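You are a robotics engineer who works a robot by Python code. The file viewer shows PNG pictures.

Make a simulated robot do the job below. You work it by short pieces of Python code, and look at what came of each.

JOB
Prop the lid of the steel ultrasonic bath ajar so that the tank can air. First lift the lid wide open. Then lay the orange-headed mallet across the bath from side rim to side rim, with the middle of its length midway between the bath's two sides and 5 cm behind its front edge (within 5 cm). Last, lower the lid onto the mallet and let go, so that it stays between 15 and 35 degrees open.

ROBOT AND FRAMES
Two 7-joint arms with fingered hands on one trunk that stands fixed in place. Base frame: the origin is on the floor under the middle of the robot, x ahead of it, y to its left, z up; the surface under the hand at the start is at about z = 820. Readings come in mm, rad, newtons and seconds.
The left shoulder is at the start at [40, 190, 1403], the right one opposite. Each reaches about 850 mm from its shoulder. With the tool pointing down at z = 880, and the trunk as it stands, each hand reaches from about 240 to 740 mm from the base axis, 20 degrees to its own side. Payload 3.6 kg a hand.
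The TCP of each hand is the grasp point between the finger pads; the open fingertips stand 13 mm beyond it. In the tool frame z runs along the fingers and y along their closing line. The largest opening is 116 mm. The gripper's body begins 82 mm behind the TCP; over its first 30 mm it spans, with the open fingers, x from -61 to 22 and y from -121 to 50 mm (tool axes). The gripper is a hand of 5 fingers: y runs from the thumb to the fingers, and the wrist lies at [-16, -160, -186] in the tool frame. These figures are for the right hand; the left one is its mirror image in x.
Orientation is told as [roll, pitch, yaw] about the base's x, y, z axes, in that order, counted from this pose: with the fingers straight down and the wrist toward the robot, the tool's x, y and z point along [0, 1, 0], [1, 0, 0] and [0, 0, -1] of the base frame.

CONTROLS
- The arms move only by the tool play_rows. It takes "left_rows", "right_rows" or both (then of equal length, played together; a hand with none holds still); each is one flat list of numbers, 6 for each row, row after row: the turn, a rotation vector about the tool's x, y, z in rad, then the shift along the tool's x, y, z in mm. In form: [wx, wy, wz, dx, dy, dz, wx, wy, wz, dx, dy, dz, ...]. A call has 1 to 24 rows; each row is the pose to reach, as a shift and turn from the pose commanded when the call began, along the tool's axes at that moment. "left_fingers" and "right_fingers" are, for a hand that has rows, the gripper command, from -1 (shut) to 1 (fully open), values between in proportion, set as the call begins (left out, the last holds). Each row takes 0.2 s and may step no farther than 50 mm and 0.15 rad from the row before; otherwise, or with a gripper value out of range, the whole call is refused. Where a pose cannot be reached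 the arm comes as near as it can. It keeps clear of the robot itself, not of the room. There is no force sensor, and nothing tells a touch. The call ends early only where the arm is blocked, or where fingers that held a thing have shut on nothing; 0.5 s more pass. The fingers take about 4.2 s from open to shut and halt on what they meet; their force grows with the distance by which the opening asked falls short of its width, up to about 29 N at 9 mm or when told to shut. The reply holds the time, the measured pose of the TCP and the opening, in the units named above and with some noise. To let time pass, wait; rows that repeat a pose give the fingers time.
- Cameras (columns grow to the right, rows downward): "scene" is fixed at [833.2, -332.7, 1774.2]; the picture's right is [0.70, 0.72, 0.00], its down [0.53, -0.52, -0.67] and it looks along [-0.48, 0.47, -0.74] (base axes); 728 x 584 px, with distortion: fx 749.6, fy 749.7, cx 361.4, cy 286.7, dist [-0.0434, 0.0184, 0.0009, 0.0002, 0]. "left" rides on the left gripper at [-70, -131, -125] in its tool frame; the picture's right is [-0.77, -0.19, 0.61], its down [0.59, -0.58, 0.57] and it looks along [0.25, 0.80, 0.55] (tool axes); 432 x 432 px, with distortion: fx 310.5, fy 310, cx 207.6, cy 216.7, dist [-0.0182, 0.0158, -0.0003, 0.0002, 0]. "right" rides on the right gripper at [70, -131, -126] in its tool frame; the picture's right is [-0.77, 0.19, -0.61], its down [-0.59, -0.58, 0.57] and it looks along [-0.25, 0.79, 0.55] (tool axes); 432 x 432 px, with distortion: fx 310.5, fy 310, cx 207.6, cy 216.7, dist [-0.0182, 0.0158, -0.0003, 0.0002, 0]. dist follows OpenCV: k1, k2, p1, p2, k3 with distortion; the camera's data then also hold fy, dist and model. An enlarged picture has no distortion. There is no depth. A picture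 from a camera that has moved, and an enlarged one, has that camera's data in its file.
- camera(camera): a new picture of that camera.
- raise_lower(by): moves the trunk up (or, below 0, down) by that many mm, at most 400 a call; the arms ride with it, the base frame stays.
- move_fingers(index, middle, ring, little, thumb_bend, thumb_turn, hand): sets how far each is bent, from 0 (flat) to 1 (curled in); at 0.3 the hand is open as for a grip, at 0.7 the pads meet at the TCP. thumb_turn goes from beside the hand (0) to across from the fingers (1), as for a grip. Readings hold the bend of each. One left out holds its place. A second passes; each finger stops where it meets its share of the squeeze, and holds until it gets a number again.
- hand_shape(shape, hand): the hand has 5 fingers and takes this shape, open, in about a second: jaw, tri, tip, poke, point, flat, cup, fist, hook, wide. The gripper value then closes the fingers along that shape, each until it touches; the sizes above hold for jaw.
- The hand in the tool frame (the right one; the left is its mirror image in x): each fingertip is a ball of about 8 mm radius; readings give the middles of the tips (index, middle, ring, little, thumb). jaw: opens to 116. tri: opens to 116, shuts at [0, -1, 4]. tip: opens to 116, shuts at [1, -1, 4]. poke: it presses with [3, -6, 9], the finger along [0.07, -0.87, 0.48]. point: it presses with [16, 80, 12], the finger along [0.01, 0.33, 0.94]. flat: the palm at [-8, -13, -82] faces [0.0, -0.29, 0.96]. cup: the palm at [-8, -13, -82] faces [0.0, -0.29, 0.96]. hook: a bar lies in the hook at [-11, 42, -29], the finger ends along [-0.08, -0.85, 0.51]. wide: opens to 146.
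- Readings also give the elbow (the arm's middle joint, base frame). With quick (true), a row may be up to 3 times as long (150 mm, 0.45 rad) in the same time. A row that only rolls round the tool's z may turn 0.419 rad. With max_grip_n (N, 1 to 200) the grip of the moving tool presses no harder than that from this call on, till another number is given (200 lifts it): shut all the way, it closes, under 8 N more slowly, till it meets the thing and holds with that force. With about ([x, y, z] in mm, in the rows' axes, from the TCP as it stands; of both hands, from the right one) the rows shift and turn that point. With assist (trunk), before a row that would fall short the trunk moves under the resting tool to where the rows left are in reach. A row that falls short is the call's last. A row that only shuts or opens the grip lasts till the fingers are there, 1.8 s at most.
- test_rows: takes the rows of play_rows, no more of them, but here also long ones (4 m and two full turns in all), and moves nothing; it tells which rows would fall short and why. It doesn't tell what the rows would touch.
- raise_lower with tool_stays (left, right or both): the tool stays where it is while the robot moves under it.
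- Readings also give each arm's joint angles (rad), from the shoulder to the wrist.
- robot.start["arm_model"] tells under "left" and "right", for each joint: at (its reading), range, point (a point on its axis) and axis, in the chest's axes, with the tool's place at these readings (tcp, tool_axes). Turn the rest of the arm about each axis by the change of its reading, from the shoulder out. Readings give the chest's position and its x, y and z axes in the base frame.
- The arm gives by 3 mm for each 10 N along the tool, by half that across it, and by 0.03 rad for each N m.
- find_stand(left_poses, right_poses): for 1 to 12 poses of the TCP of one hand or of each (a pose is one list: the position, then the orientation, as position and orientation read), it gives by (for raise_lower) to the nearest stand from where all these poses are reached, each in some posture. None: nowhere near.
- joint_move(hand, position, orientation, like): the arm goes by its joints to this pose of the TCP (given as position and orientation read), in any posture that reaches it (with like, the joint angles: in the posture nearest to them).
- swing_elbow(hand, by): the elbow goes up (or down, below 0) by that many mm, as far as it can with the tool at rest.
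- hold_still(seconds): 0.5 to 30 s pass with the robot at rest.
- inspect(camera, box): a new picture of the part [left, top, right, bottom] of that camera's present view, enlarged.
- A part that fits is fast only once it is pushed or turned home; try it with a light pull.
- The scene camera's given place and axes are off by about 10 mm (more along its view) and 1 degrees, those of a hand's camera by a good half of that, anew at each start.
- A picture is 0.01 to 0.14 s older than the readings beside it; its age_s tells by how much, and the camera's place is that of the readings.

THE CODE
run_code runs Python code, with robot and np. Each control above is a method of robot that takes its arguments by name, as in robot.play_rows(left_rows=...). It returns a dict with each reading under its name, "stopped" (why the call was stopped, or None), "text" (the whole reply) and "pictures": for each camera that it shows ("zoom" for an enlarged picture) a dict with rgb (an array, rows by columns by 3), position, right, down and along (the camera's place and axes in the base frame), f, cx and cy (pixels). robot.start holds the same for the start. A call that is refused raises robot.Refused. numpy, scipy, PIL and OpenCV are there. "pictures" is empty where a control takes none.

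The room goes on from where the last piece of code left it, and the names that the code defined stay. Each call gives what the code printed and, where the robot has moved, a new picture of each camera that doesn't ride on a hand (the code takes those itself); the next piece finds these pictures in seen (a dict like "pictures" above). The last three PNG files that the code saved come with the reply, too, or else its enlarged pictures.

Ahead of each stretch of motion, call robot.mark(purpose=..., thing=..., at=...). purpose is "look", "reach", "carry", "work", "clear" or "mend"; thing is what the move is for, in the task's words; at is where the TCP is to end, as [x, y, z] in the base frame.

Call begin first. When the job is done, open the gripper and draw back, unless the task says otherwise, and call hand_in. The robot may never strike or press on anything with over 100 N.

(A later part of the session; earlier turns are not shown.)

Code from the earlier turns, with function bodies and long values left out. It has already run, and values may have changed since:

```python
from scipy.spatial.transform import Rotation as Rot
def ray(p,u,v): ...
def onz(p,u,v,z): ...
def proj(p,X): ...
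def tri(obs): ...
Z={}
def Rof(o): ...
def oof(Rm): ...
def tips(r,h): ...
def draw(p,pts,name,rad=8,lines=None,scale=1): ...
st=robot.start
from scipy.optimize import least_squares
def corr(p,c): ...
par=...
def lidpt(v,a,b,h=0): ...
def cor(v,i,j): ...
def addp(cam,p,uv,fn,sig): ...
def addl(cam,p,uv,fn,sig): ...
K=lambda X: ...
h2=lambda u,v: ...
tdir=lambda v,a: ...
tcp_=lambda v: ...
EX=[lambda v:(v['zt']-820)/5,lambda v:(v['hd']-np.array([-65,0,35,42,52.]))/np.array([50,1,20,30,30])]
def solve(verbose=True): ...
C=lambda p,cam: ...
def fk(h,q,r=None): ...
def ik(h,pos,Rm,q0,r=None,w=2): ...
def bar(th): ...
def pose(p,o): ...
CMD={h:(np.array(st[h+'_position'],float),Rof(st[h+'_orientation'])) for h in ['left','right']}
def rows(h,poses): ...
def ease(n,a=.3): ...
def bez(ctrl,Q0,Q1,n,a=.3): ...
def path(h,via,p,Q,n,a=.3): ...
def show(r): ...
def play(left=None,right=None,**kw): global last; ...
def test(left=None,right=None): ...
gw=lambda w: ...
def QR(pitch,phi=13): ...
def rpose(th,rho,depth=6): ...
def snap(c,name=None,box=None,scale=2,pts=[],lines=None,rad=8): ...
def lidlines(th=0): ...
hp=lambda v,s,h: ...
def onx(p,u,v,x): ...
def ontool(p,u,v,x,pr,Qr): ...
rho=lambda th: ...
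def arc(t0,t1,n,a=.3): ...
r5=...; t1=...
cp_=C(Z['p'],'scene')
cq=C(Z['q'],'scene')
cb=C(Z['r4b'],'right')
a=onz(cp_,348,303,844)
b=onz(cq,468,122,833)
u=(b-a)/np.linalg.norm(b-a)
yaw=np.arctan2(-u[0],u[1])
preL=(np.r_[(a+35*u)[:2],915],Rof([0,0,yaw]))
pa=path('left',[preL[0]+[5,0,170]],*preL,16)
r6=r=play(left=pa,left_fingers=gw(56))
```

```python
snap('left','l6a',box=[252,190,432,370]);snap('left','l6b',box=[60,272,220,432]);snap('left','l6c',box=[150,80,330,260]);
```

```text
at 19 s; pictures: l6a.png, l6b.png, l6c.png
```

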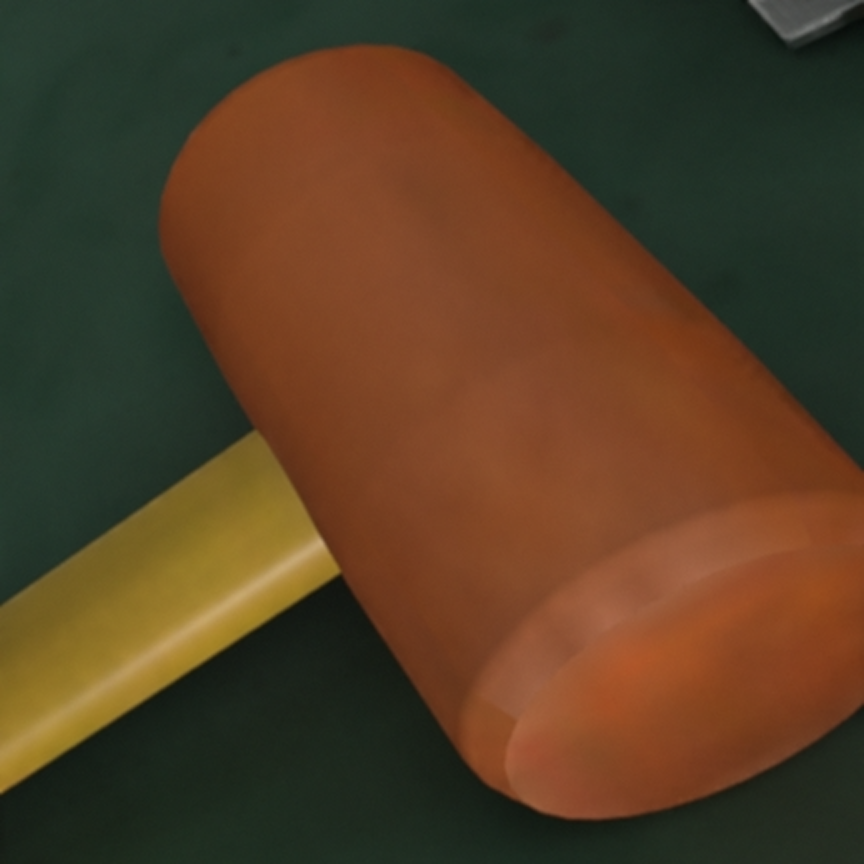

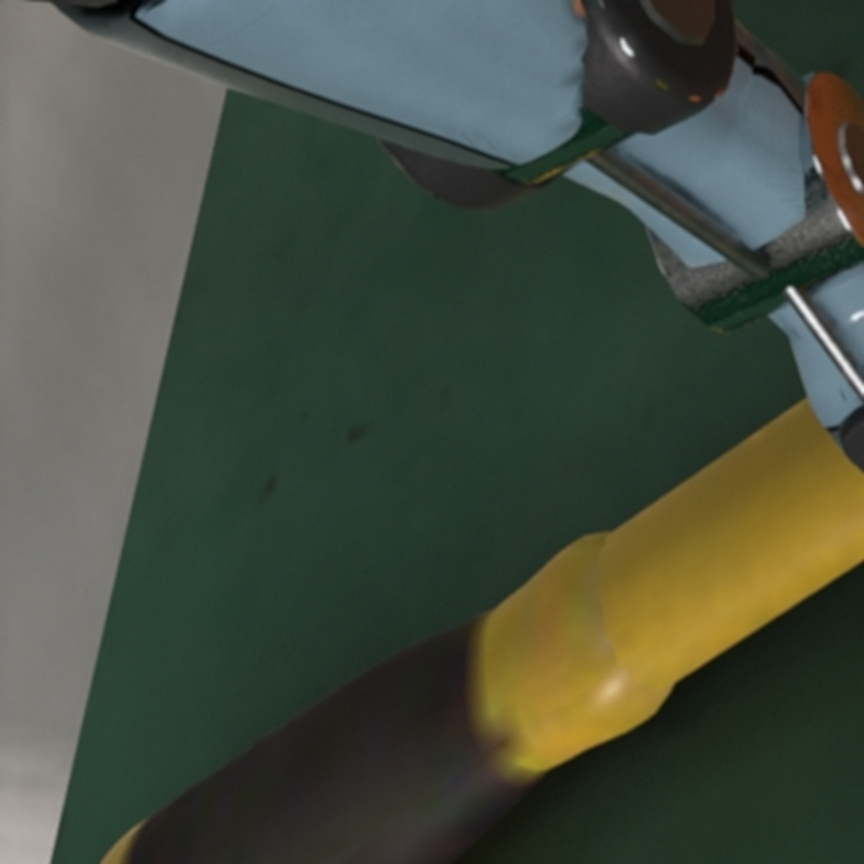

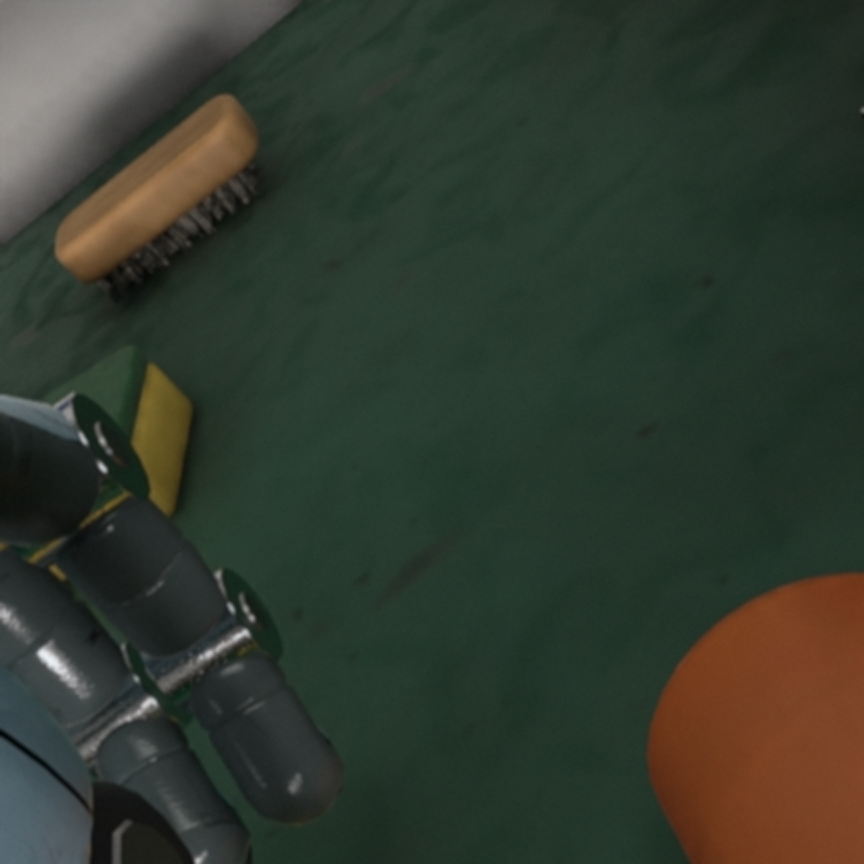

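```python
for i,(ps,a_,pl_,b_) in enumerate([('q',(660,367),'l6b',(357,434)),('q',(713,307),'l6b',(268,486)),('f',(70,152),'l6c',(410,572)),('f',(103,147),'l6c',(362,581)),('f',(135,122),'l6c',(298,614))]):
    k='sp%d'%i; par[k]=onz(C(Z[ps],'scene'),*a_,820)[:2]
    fn=(lambda k:lambda v:np.r_[v[k],v['zt']])(k)
    addp('scene',Z[ps],a_,fn,1);addp('left',Z[pl_],h2(*b_),fn,1)
for uv in [(227,92),(52,863)]: addl('left',Z['l6b'],h2(*uv),lambda v:(tcp_(v),tcp_(v)+100*tdir(v,0)),1)
# mallet: centre of head, yaw, tilt ; head radius (along handle, vertical), half length, shaft half width, half thickness
par['m']=np.array([391,177,845,.164,-.045]);par['md']=np.array([25,25,50,12.5,9,21.])
def mf(v,key='m'):
    m=v[key];return m[:3],Rot.from_euler('xz',[m[4],m[3]]).as_matrix()
def sil(cam,p,uv,kind,key='m',sig=.6):
    def f(v):
        O,r=ray(corr(p,v[cam]),*uv);c,M=mf(v,key);O=M.T@(O-c);r=M.T@r;d=v['md']
        if kind=='head': n=np.cross(r,[1,0,0]);n/=np.linalg.norm(n);return [(abs(O@n)-np.hypot(d[0]*n[1],d[1]*n[2]))/sig]
        if kind=='shaft': n=np.cross(r,[0,1,0]);n/=np.linalg.norm(n);return [(abs(O@n)-np.hypot(d[3]*n[0],d[4]*n[2]))/sig]
        s=1 if kind=='face+' else -1
        X=O+r*(s*d[2]-O[0])/r[0];return [(np.hypot(X[1],X[2]*d[0]/d[1])-d[5])/sig/2]
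    return f
n0=len(EX)
for uv in [(175,207),(306,277),(391,328),(470,378)]: EX.append(sil('scene',Z['p'],uv,'head'))
for uv in [(180,295),(257,430),(342,572),(450,735),(480,93),(660,262),(840,445)]: EX.append(sil('left',Z['l6a'],h2(*uv),'head'))
for uv in [(306,277),(557,0),(391,328),(660,30)]: EX.append(sil('scene',Z['p'],uv,'shaft'))
for uv in [(257,431),(0,605),(342,573),(0,793)]: EX.append(sil('left',Z['l6a'],h2(*uv),'shaft'))
for uv in [(806,401),(615,530),(863,560),(680,681)]: EX.append(sil('left',Z['l6b'],h2(*uv),'shaft'))
for uv in [(495,412),(500,435),(484,485),(458,531),(417,500),(443,452),(470,422)]: EX.append(sil('scene',Z['p'],uv,'face+'))
for uv in [(507,760),(540,688),(640,610),(800,549),(590,819),(730,783),(860,706)]: EX.append(sil('left',Z['l6a'],h2(*uv),'face-'))
EX.append(lambda v:[(v['md'][0]-v['md'][1])/1.,(v['m'][2]-v['md'][1]-v['zt'][0])/1.,(v['md'][4]-9)/3])
solve()
c,M=mf(par);cq=C(Z['q'],'scene')
def inm(p,uv,h,c=c,M=M):
    O,r=ray(p,*uv);O=M.T@(O-c);r=M.T@r;return O+r*(h-O[2])/r[2]
for h in [0,5,8,10,12]: print(h,'hole',inm(cq,(466,100),h),'end',[inm(cq,uv,h).round(1).tolist() for uv in [(440,75),(470,77),(495,88),(515,105),(524,135)]])
print([inm(cq,uv,0).round(1).tolist() for uv in [(204,345),(290,405),(256,290),(328,352),(310,208),(405,295),(405,100),(515,168)]])
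```

```text
scene [ 0.003 -0.018 -0.002 -2.763 -8.246 -4.62 ] +- [0.002 0.002 0.002 1.62  1.31  1.777]
left [-0.004 -0.     0.    -1.082 -3.474  3.456] +- [0.003 0.003 0.003 0.81  1.022 1.628]
right [ -0.008   0.001  -0.003   0.92   -2.425 -11.15 ] +- [0.003 0.003 0.002 0.99  1.019 1.625]
lid [ 535.635  -70.013 1016.903   -0.001  236.371  297.983] +- [0.919 0.638 0.858 0.003 0.91  0.905]
zt [817.717] +- [1.192]
zs [846.672] +- [2.309]
hd [-70.139  -0.198  40.069  40.046  51.448] +- [0.482 0.434 0.516 0.308 0.332]
tc [277.447 500.097   0.   ] +- [1.641 1.775 0.003]
m [393.387 166.48  846.504   0.17   -0.066] +- [0.953 0.911 1.232 0.004 0.007]
md [28.602 29.058 50.202 12.28   8.603 24.683] +- [0.286 0.644 0.416 0.462 1.862 0.528]
[-0.3  0.5  0.5  0.2 -0.3 -0.7 -0.8 -0.4 -0.4 -0.1  0.6  0.1  0.  -0.2
 -0.   0.1  0.1  0.  -0.3 -0.2 -0.2  0.1  0.6  0.3 -0.   0.8  0.8 -0.8
  0.2  0.5  0.   0.6  0.1  0.5 -0.1  0.5  0.5 -0.3  0.6  0.1  0.  -1.1
  0.3 -0.8 -0.3  0.3 -0.3  0.1 -0.8 -0.9  0.4 -0.2 -0.   0.1 -0.4 -0.1
  0.2 -1.1  1.  -0.3  0.3 -0.2  0.5 -0.3 -0.2  0.6 -0.4 -0.4 -0.1  0.4
  0.2  0.6 -0.3  0.2  0.9  0.1  0.1  0.1 -0.4 -0.3 -0.8  0.8 -0.9  0.9
  0.3 -0.4  0.1 -0.3 -0.2 -0.3 -0.  -0.3  0.1 -0.2  0.2 -0.1 -0.   0.6
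 -0.1  0.5  0.1 -0.2  0.1 -0.1  0.   0.2 -0.   0.2 -0.4 -0.4  0.5 -1.1
  0.7  0.8 -0.3  0.5 -0.2  0.2  0.3 -0.1  1.   1.   0.9  1.1 -0.2 -0.6
  0.2 -1.5 -0.2 -0.4 -1.2 -0.4 -0.6 -0.   0.  -0.3 -0.9  0.6 -1.1  0.1
 -0.4  0.2 -0.6 -1.9 -0.5 -0.1 -0.2  0.3 -0.1 -0.  -0.6  1.3  0.6 -1.
 -0.4  0.6  0.7 -1.  -0.6  0.7 -0.1 -0.2  0.2 -0.9  0.7 -0.8  0.3  0.6
 -0.1 -0.4  0.5 -0.2  0.1 -0.5 -0.4 -0.4 -1.3 -2.6 -0.2 -0.3  0.3  1.
  0.9  0.7  0.6  0.4  0.8 -0.5 -0.3 -0.1]
0 hole [ -5.444 292.981   0.   ] end [[-15.9, 297.3, 0.0], [-9.1, 301.7, -0.0], [-1.5, 302.1, 0.0], [6.0, 299.6, 0.0], [13.6, 290.7, 0.0]]
5 hole [ -3.491 287.862   5.   ] end [[-13.9, 292.1, 5.0], [-7.1, 296.5, 5.0], [0.4, 296.9, 5.0], [7.9, 294.4, 5.0], [15.5, 285.6, 5.0]]
8 hole [ -2.32  284.791   8.   ] end [[-12.7, 289.0, 8.0], [-5.9, 293.4, 8.0], [1.5, 293.8, 8.0], [9.0, 291.3, 8.0], [16.6, 282.5, 8.0]]
10 hole [ -1.539 282.743  10.   ] end [[-11.9, 287.0, 10.0], [-5.1, 291.3, 10.0], [2.3, 291.8, 10.0], [9.8, 289.3, 10.0], [17.3, 280.5, 10.0]]
12 hole [ -0.758 280.696  12.   ] end [[-11.1, 284.9, 12.0], [-4.3, 289.3, 12.0], [3.1, 289.7, 12.0], [10.5, 287.2, 12.0], [18.0, 278.5, 12.0]]
[[-13.7, 170.3, 0.0], [14.5, 165.9, 0.0], [-13.3, 195.6, 0.0], [12.8, 188.0, 0.0], [-17.6, 230.6, 0.0], [18.2, 218.2, 0.0], [-18.5, 282.6, -0.0], [17.9, 277.9, 0.0]]
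at 19 s; pictures: none, as the robot has not moved
```

```python
c,M=mf(par);gp=c+M@[0,56,0];print(gp)
gL=(np.r_[gp[:2]+[.5,.5],841.5],Rof([0,0,.168]))
robot.mark(purpose='reach',thing='orange-headed mallet',at=[float(a) for a in gL[0]])
r=play(left=path('left',[gL[0]+[0,0,35]],*gL,6),left_fingers=gw(42))
snap('left','l7a',box=[130,150,400,420],pts=tips(r,'left'))
if not r['stopped'] and np.linalg.norm(np.array(r['left_position'])-gL[0])<5:
    r=play(left=[gL],left_fingers=-1)
r7=r
def mlines(c,M):
    d=par['md'];o=[(c+M@[0,28,0],c+M@[0,291,0])]
    for s in (-1,1):
        ps=[c+M@[s*d[2],d[5]*np.cos(t),d[5]*np.sin(t)] for t in np.linspace(0,2*np.pi,25)];o+=list(zip(ps[:-1],ps[1:]))
    return o
snap('left','l7',pts=tips(r,'left'),lines=mlines(c,M));
```

```text
[383.937 221.555 842.828]
left max step [17.963  0.001]
t 20.7 stopped None
left [383.9 223.2 842.8] [-0.002, -0.001, 0.164] err [-0.5  1.1  1.3] [-0.002 -0.001 -0.004] w 42.4 [0.55, 0.56, 0.55, 0.55, 0.55, 1.0] 
   q [-0.141, 0.625, -0.634, 1.794, -0.401, -0.815, 1.223] elbow [-0.7, 360.6, 1133.6] 
   tips [[-9.4, 28.6, 5.6], [9.9, 29.2, 4.4], [27.1, 30.7, 0.3], [44.4, 33.6, -17.3], [0.4, -28.8, 5.0]]
right [ 704.   -60.8 1186.9] [0.234, 0.417, -0.001] err [-0.5 -0.7 -2. ] [ 0.006  0.    -0.004] w 3.9 [0.72, 0.72, 0.72, 0.73, 0.64, 1.0] 
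   q [1.351, 0.276, -0.307, 0.588, 0.646, -1.37, 0.433] elbow [353.0, -184.7, 1359.3] 
   tips [[8.4, 1.7, 4.6], [-10.5, 0.9, 3.3], [-27.0, 0.0, -0.9], [-43.3, 2.3, -17.6], [-0.5, -7.7, 1.4]]
left max step [0. 0.]
t 23.2 stopped None
left [384.3 221.4 842.9] [0.0, -0.003, 0.164] err [-0.1 -0.7  1.4] [ 0.    -0.003 -0.004] w 9.5 [0.67, 0.67, 0.65, 0.71, 0.65, 1.0] 
   q [-0.141, 0.623, -0.634, 1.796, -0.405, -0.819, 1.222] elbow [-0.7, 360.6, 1133.6] 
   tips [[-8.5, 12.3, 4.9], [10.2, 12.4, 5.6], [27.7, 15.2, -0.6], [43.0, 9.3, -17.2], [-1.5, -13.2, 2.5]]
right [ 704.1  -60.8 1186.9] [0.234, 0.417, -0.001] err [-0.4 -0.7 -2. ] [ 0.006  0.    -0.004] w 3.9 [0.72, 0.72, 0.72, 0.73, 0.64, 1.0] 
   q [1.351, 0.276, -0.307, 0.586, 0.646, -1.37, 0.433] elbow [353.2, -181.9, 1364.7] 
   tips [[8.4, 1.7, 4.6], [-10.5, 0.9, 3.3], [-27.0, 0.0, -0.9], [-43.3, 2.3, -17.6], [-0.5, -7.7, 1.4]]
at 23 s; pictures: scene, l7a.png, l7.png
```

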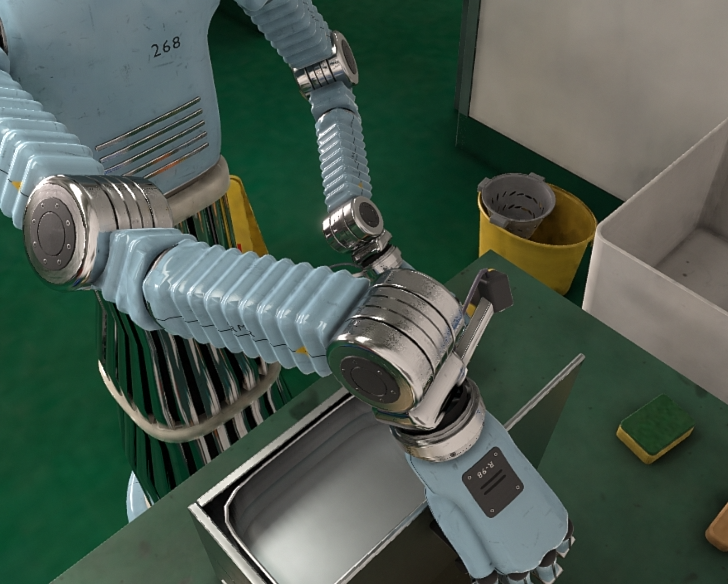

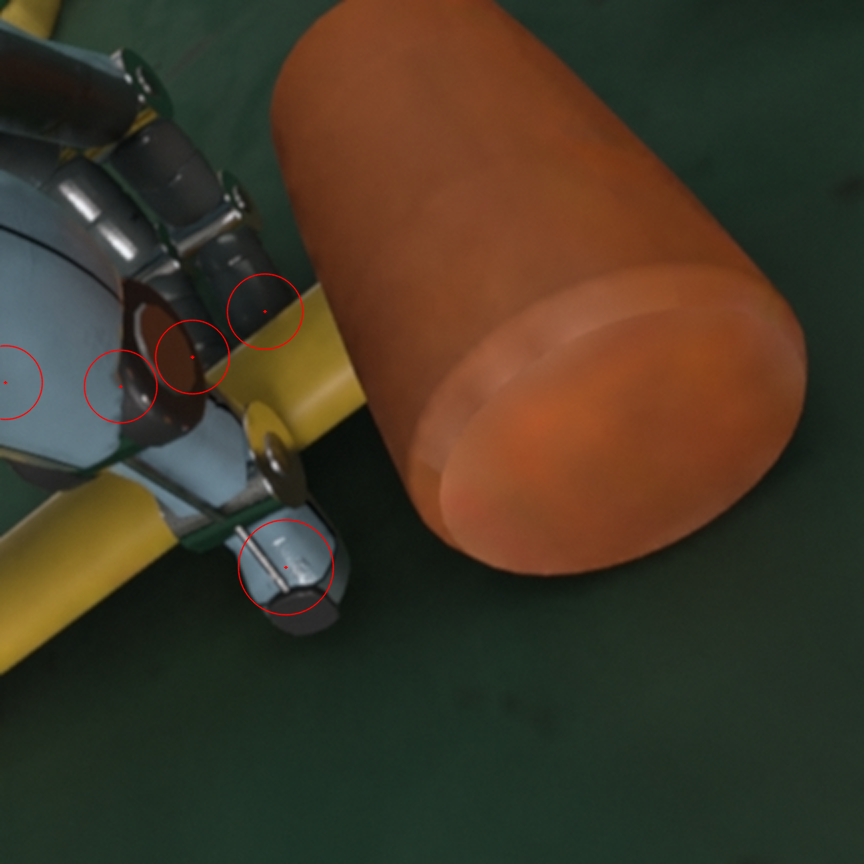

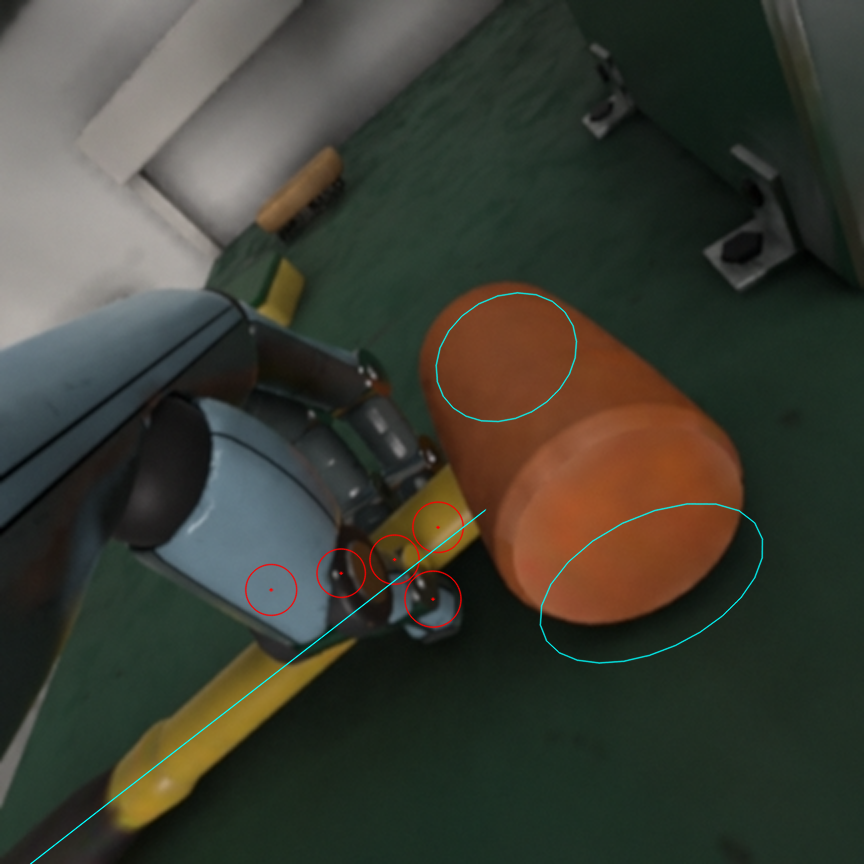

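```python
up=(np.array([415,212,990.]),Rof([0,np.radians(-10),.10]))
pa=path('left',[[386,222,920]],*up,8)
txt=robot.test_rows(left_rows=rows('left',pa))['text'];print(txt)
if txt.startswith('every row'):
    robot.mark(purpose='carry',thing='orange-headed mallet',at=[468,-152,1028])
    r8=r=play(left=pa)
    snap('left','l8');snap('left','l8a',box=[195,125,395,325]);snap('left','l8b',box=[0,232,200,432])
```

```text
left max step [27.306  0.033]
every row is in reach
left fingertips at the last pose, as now bent (base frame): [[428.0, 204.0, 988.0], [427.0, 223.0, 988.0], [427.0, 241.0, 994.0], [417.0, 255.0, 1009.0], [402.0, 209.0, 986.0]]
left max step [27.306  0.033]
t 25.3 stopped None
left [415.7 210.9 991.2] [0.002, -0.177, 0.099] err [ 0.7 -1.1  1.2] [ 0.002 -0.002 -0.001] w 8.8 [0.68, 0.67, 0.66, 0.71, 0.65, 1.0] 
   q [-0.122, 0.768, -0.562, 2.21, -0.321, -1.021, 1.112] elbow [5.5, 398.9, 1157.3] 
   tips [[-8.5, 12.3, 4.9], [10.2, 12.4, 5.6], [27.7, 15.2, -0.6], [43.0, 9.3, -17.2], [0.0, -14.7, 2.6]]
right [ 705.5  -58.4 1186. ] [0.234, 0.417, -0.001] err [ 1.   1.7 -2.9] [ 0.006  0.    -0.004] w 3.9 [0.72, 0.72, 0.72, 0.73, 0.64, 1.0] 
   q [1.353, 0.276, -0.307, 0.588, 0.646, -1.372, 0.433] elbow [351.5, -186.2, 1363.5] 
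   tips [[8.4, 1.7, 4.6], [-10.5, 0.9, 3.3], [-27.0, 0.0, -0.9], [-43.3, 2.3, -17.6], [-0.5, -7.7, 1.4]]
at 25 s; pictures: scene, l8.png, l8a.png, l8b.png
```

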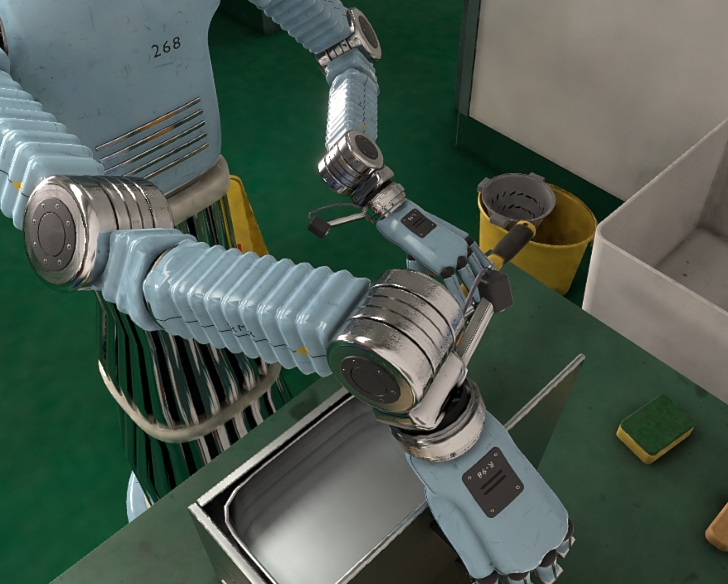

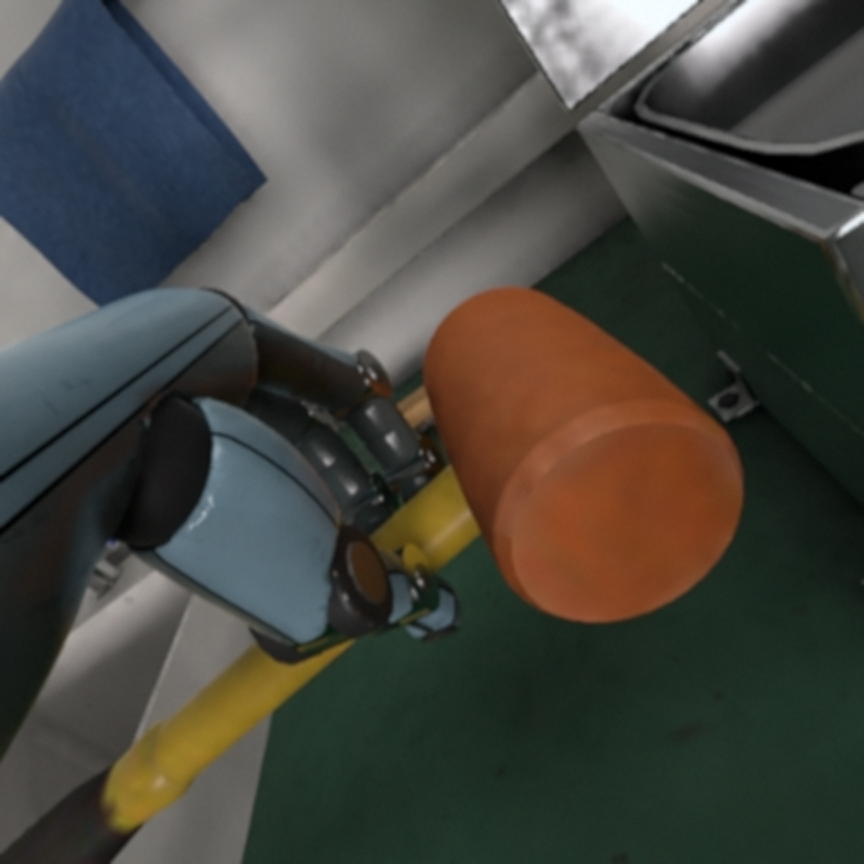

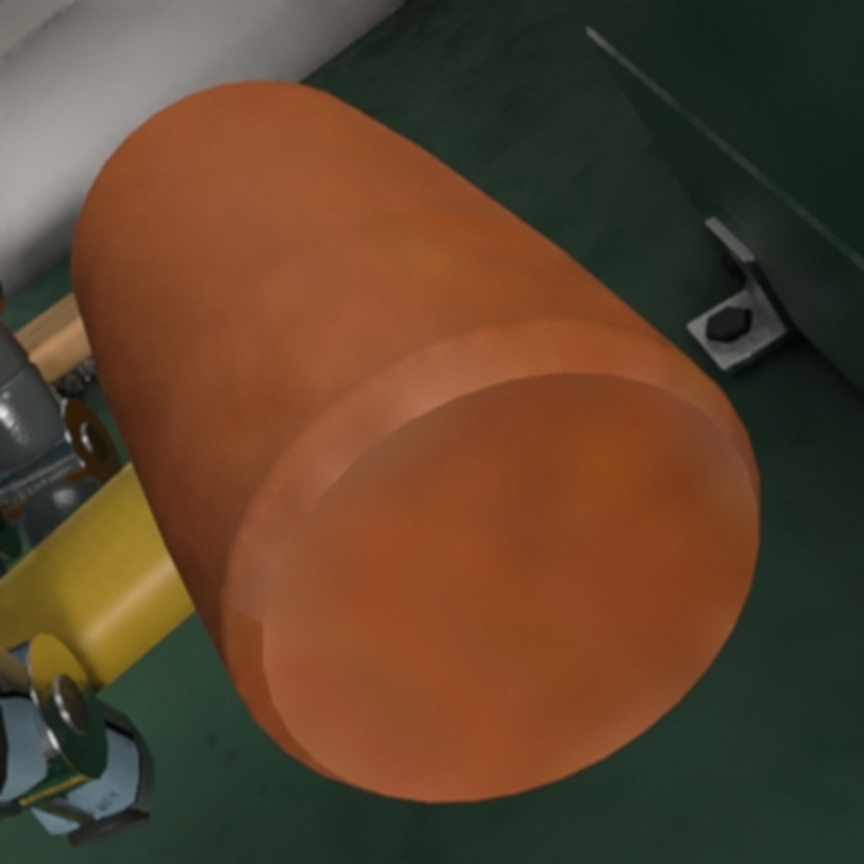

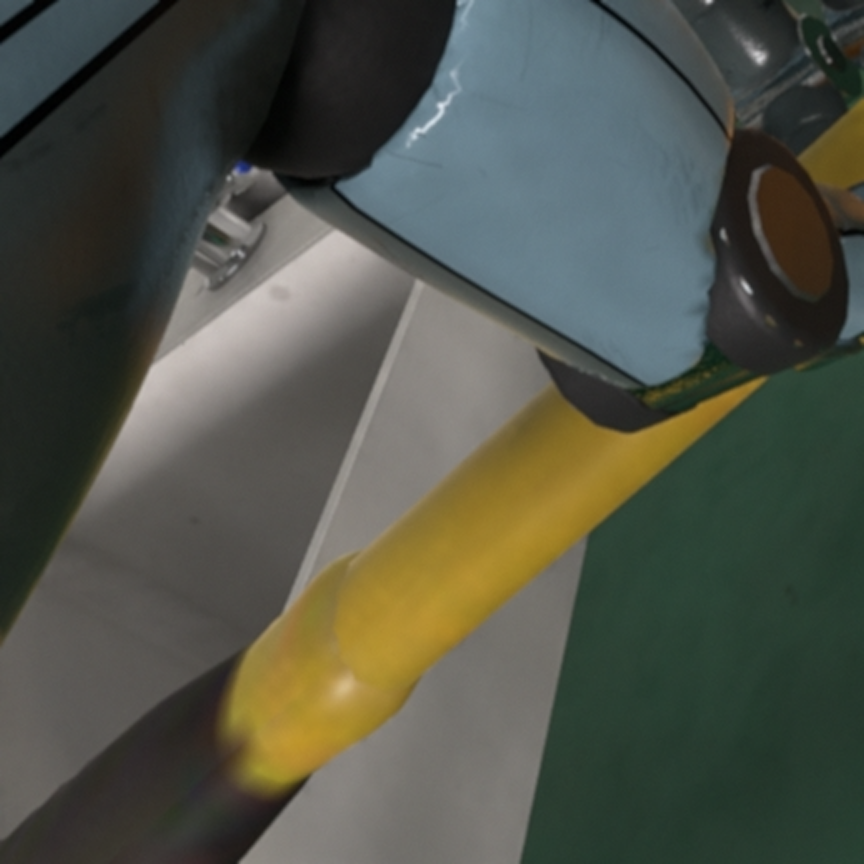

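```python
def fitm(obs,c0,M0,pts=[]):
    rs=[(ray(C(p,cam),*uv),k) for cam,p,uv,k in obs];ps=[(ray(C(p,cam),*uv),np.array(X)) for cam,p,uv,X in pts];d=par['md']
    def f(x):
        c=c0+x[:3];M=Rot.from_rotvec(x[3:]).as_matrix()@M0;o=[]
        for (O,r),kind in rs:
            O=M.T@(O-c);r=M.T@r
            if kind=='head': n=np.cross(r,[1,0,0]);n/=np.linalg.norm(n);o.append(abs(O@n)-np.hypot(d[0]*n[1],d[1]*n[2]))
            elif kind=='shaft': n=np.cross(r,[0,1,0]);n/=np.linalg.norm(n);o.append(abs(O@n)-np.hypot(d[3]*n[0],d[4]*n[2]))
            else:
                s=1 if kind=='face+' else -1;X=O+r*(s*d[2]-O[0])/r[0];o.append(np.hypot(X[1],X[2]*d[0]/d[1])-d[5])
        for (O,r),X in ps: o+=list(np.cross(c+M@X-O,r))
        return np.r_[o,x[:3]*.01]
    s=least_squares(f,np.zeros(6),x_scale=[1,1,1,.01,.01,.01]);print(s.fun.round(1))
    c=c0+s.x[:3];M=Rot.from_rotvec(s.x[3:]).as_matrix()@M0;print(c,Rot.from_matrix(M).as_euler('yxz'),'end',c+M@[0,291,0]);return c,M
ob8=[('left',Z['l8a'],h2(*uv),'head') for uv in [(85,330),(132,462),(195,612),(225,670),(360,108),(520,222),(690,355)]]
ob8+=[('left',Z['l8a'],h2(*uv),'face-') for uv in [(263,640),(318,503),(440,406),(570,372),(690,400),(757,500),(720,650),(600,757),(450,802),(320,765)]]
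ob8+=[('left',Z['l8a'],h2(*uv),'shaft') for uv in [(130,464),(0,578),(194,612),(102,688)]]
ob8+=[('left',Z['l8b'],h2(*uv),'shaft') for uv in [(553,386),(366,548),(765,379),(590,533),(425,674)]]
p7=np.array(r7['left_position']);Q7=Rof(r7['left_orientation']);p8=np.array(r8['left_position']);Q8=Rof(r8['left_orientation'])
c,M=mf(par)
c8,M8=fitm(ob8,p8+Q8@Q7.T@(c-p7)+[0,0,10],Rot.from_rotvec([0,.2,0]).as_matrix()@Q8@Q7.T@M)
snap('scene','s8',box=[455,200,565,290],scale=1,lines=mlines(c8,M8),pts=[c8+M8@[-1.3,282,10.7]],rad=4);
```

```text
[-0.7  0.3  0.1 -0.5 -0.2  0.1 -0.5  0.2 -0.1 -0.1  0.1  0.4  0.2 -0.1
 -0.5  0.2  0.5  0.2  0.7  0.5  0.2 -0.2  0.7  0.1  0.5  0.3  0.1 -0.
 -0. ]
[ 426.905  155.071 1000.12 ] [-0.031 -0.075  0.169] end [378.097 441.108 978.175]
at 25 s; pictures: s8.png
```

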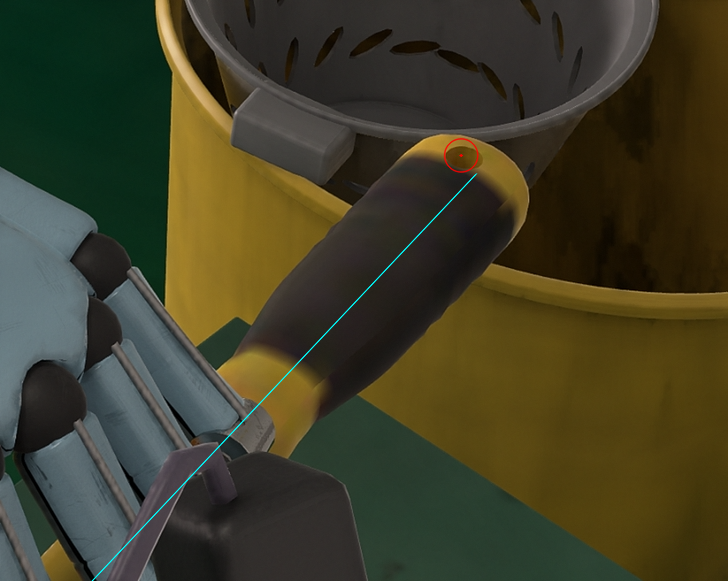

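```python
ch=Q8.T@(c8-p8);Mh=Q8.T@M8
def hand_for(ct,Mt): 
    Q=Mt@Mh.T;return (ct-Q@ch,Q)
ct=np.array([470,-207.5,1039.]);Mt=Rot.from_euler('x',-.066).as_matrix()
pl_=hand_for(ct,Mt);print(pl_[0],oof(pl_[1]))
pre=hand_for(ct+[0,0,20],Mt)
pa=path('left',[[425,212,1145],[470,-135,1085]],*pre,14)
q=np.array(r8['left_joint angles']);RA=fk('right',r8['right_joint angles'])[2]
seg=lambda P_:np.vstack([np.linspace(a,b,15) for a,b in zip(P_[:-1],P_[1:])])
for p,Q in pa:
    q,e=ik('left',p,Q,q);LA=fk('left',q)[2];cam=p+Q@[-70,-131,-125]
    cc=p+Q@ch;MM=Q@Mh
    print(p.round(),'head',cc.round(),'end',(cc+MM@[0,291,0]).round(),'arm gap',np.linalg.norm(seg(LA[3:])[:,None]-seg(RA[1:])[None],axis=2).min().round(),np.linalg.norm(seg(RA[1:])-cam,axis=1).min().round())
test(left=pa+[pl_])
```

```text
[ 468.205 -150.496 1030.673] [ 0.009 -0.146 -0.073]
[415. 212. 995.] head [ 427.  156. 1004.] end [378. 442. 982.] arm gap 456.0 417.0
[ 417.  210. 1010.] head [ 427.  154. 1019.] end [381. 440. 997.] arm gap 448.0 406.0
[ 420.  200. 1034.] head [ 430.  144. 1043.] end [ 386.  431. 1021.] arm gap 430.0 384.0
[ 425.  175. 1060.] head [ 434.  119. 1068.] end [ 395.  407. 1047.] arm gap 399.0 351.0
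[ 431.  137. 1078.] head [ 440.   81. 1087.] end [ 405.  369. 1065.] arm gap 359.0 310.0
[ 438.   95. 1087.] head [ 445.   39. 1096.] end [ 416.  327. 1075.] arm gap 319.0 273.0
[ 444.   52. 1091.] head [ 450.   -4. 1100.] end [ 426.  285. 1079.] arm gap 281.0 241.0
[ 450.   10. 1091.] head [ 455.  -47. 1099.] end [ 436.  242. 1079.] arm gap 245.0 215.0
[ 455.  -33. 1087.] head [ 460.  -90. 1095.] end [ 445.  200. 1075.] arm gap 213.0 197.0
[ 461.  -75. 1080.] head [ 464. -132. 1088.] end [ 455.  158. 1069.] arm gap 187.0 190.0
[ 465. -110. 1071.] head [ 468. -167. 1080.] end [ 462.  123. 1060.] arm gap 172.0 193.0
[ 467. -134. 1063.] head [ 469. -191. 1071.] end [ 467.   99. 1052.] arm gap 167.0 201.0
[ 468. -147. 1055.] head [ 470. -204. 1063.] end [ 470.   86. 1044.] arm gap 168.0 210.0
[ 468. -150. 1051.] head [ 470. -208. 1059.] end [ 470.   83. 1040.] arm gap 171.0 214.0
left max step [43.313  0.018]
every row is in reach
left fingertips at the last pose, as now bent (base frame): [[479.0, -161.0, 1029.0], [482.0, -142.0, 1029.0], [485.0, -124.0, 1036.0], [478.0, -108.0, 1051.0], [454.0, -151.0, 1028.0]]
at 25 s; pictures: scene
```

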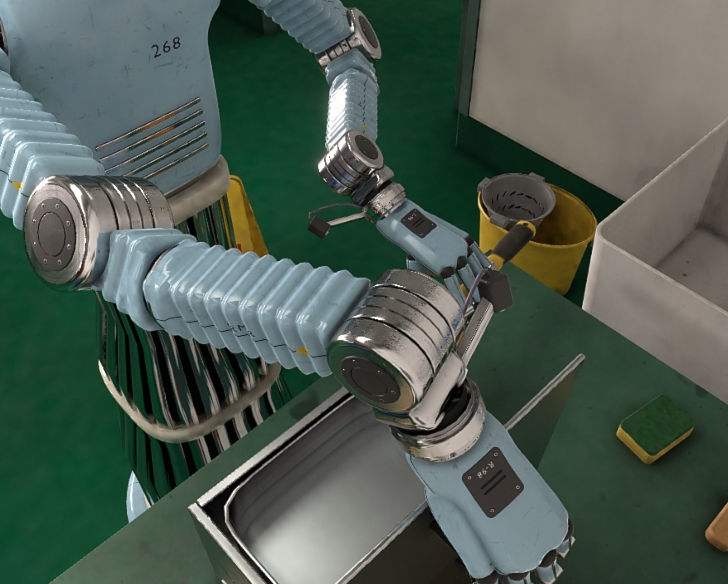

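```python
robot.mark(purpose='carry',thing='orange-headed mallet',at=[float(a) for a in pl_[0]])
r9=r=play(left=pa)
p9=np.array(r['left_position']);Q9=Rof(r['left_orientation']);c9=p9+Q9@ch;M9=Q9@Mh
print(c9,c9+M9@[0,291,0])
def rim(z=1010):
    o=[]
    for w in (0,10.4):
        c=[lidpt(par,i*(par['lid'][4]/2-w),j*(par['lid'][5]/2-w),z-par['lid'][2]) for i,j in [(-1,-1),(-1,1),(1,1),(1,-1)]]
        o+=[(c[i],c[(i+1)%4]) for i in range(4)]
    return o
snap('left','l9',lines=mlines(c9,M9)+rim());snap('scene','s9',box=[170,340,440,584],scale=1.5,lines=mlines(c9,M9)+rim());snap('right','r9',lines=mlines(c9,M9)+rim());
```

```text
left max step [43.313  0.018]
t 29.3 stopped None
left [ 469.6 -150.1 1051. ] [0.006, -0.144, -0.074] err [1.4 0.4 0.3] [-0.003  0.002 -0.001] w 9.5 [0.68, 0.67, 0.66, 0.71, 0.65, 1.0] 
   q [0.59, -0.012, -1.028, 1.691, -0.396, -1.525, 1.108] elbow [206.7, 149.6, 1140.0] 
   tips [[-8.6, 11.2, 4.4], [10.3, 12.2, 4.0], [27.7, 15.2, -0.6], [43.0, 9.3, -17.2], [-0.4, -16.1, 3.3]]
right [ 704.9  -60.  1186.1] [0.234, 0.417, -0.001] err [ 0.4  0.1 -2.8] [ 0.006  0.    -0.004] w 3.9 [0.72, 0.72, 0.72, 0.73, 0.64, 1.0] 
   q [1.353, 0.276, -0.307, 0.586, 0.646, -1.372, 0.433] elbow [352.9, -181.4, 1363.8] 
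   tips [[8.4, 1.7, 4.6], [-10.5, 0.9, 3.3], [-27.0, 0.0, -0.9], [-43.3, 2.3, -17.6], [-0.5, -7.7, 1.4]]
[ 471.348 -207.079 1059.505] [ 471.635   83.224 1039.387]
at 29 s; pictures: scene, l9.png, s9.png, r9.png
```

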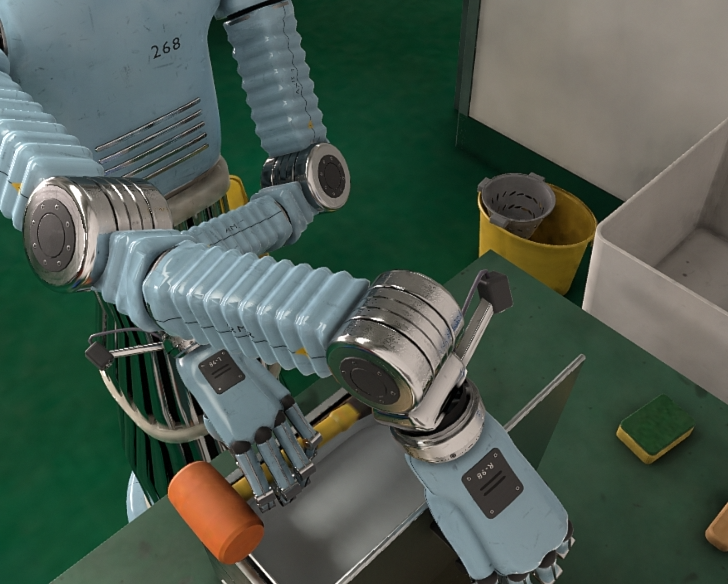

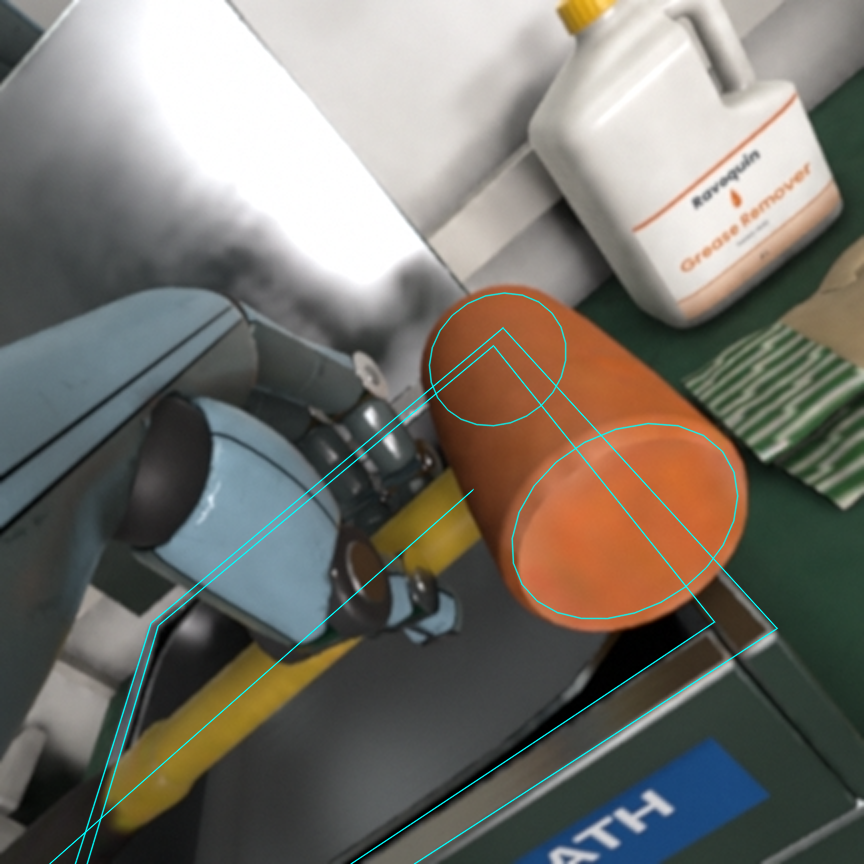

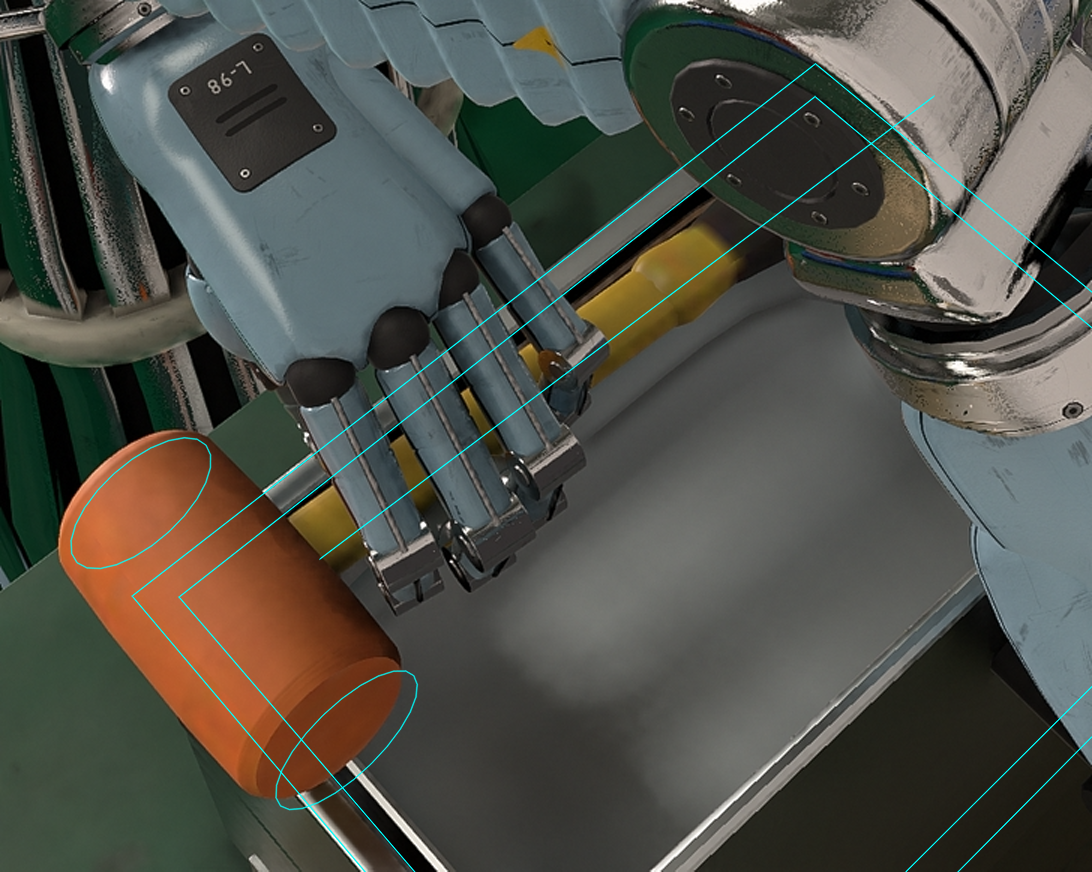

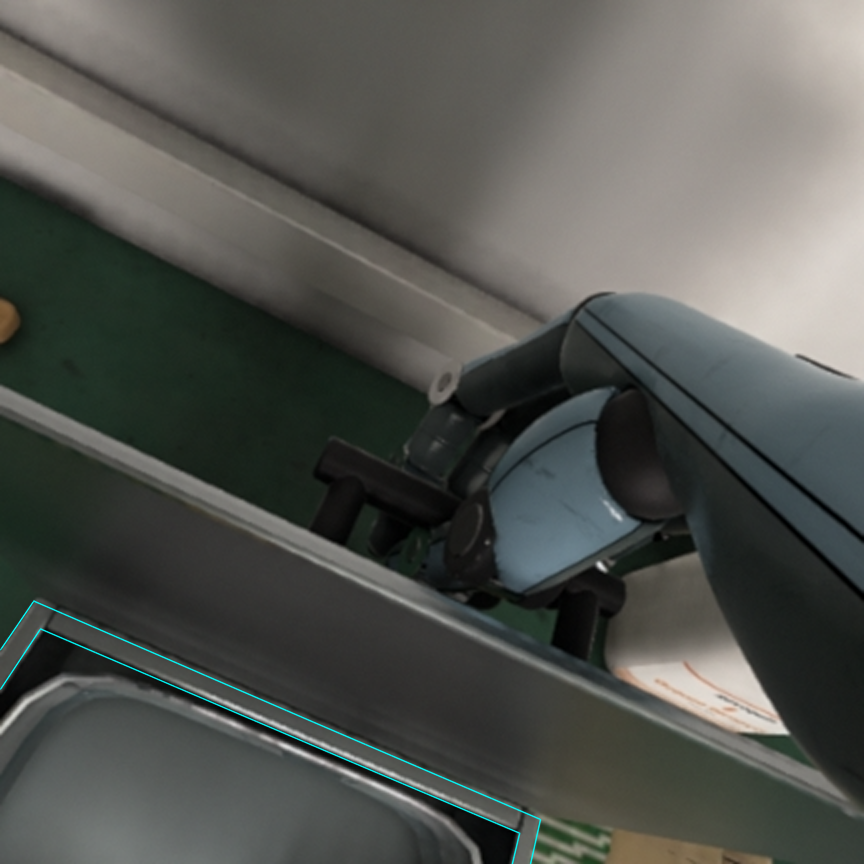

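```python
snap('left','l9a',box=[195,125,395,325]);snap('left','l9b',box=[0,232,200,432]);snap('scene','s9a',box=[160,390,390,580],scale=2);
```

```text
at 29 s; pictures: l9a.png, l9b.png, s9a.png
```

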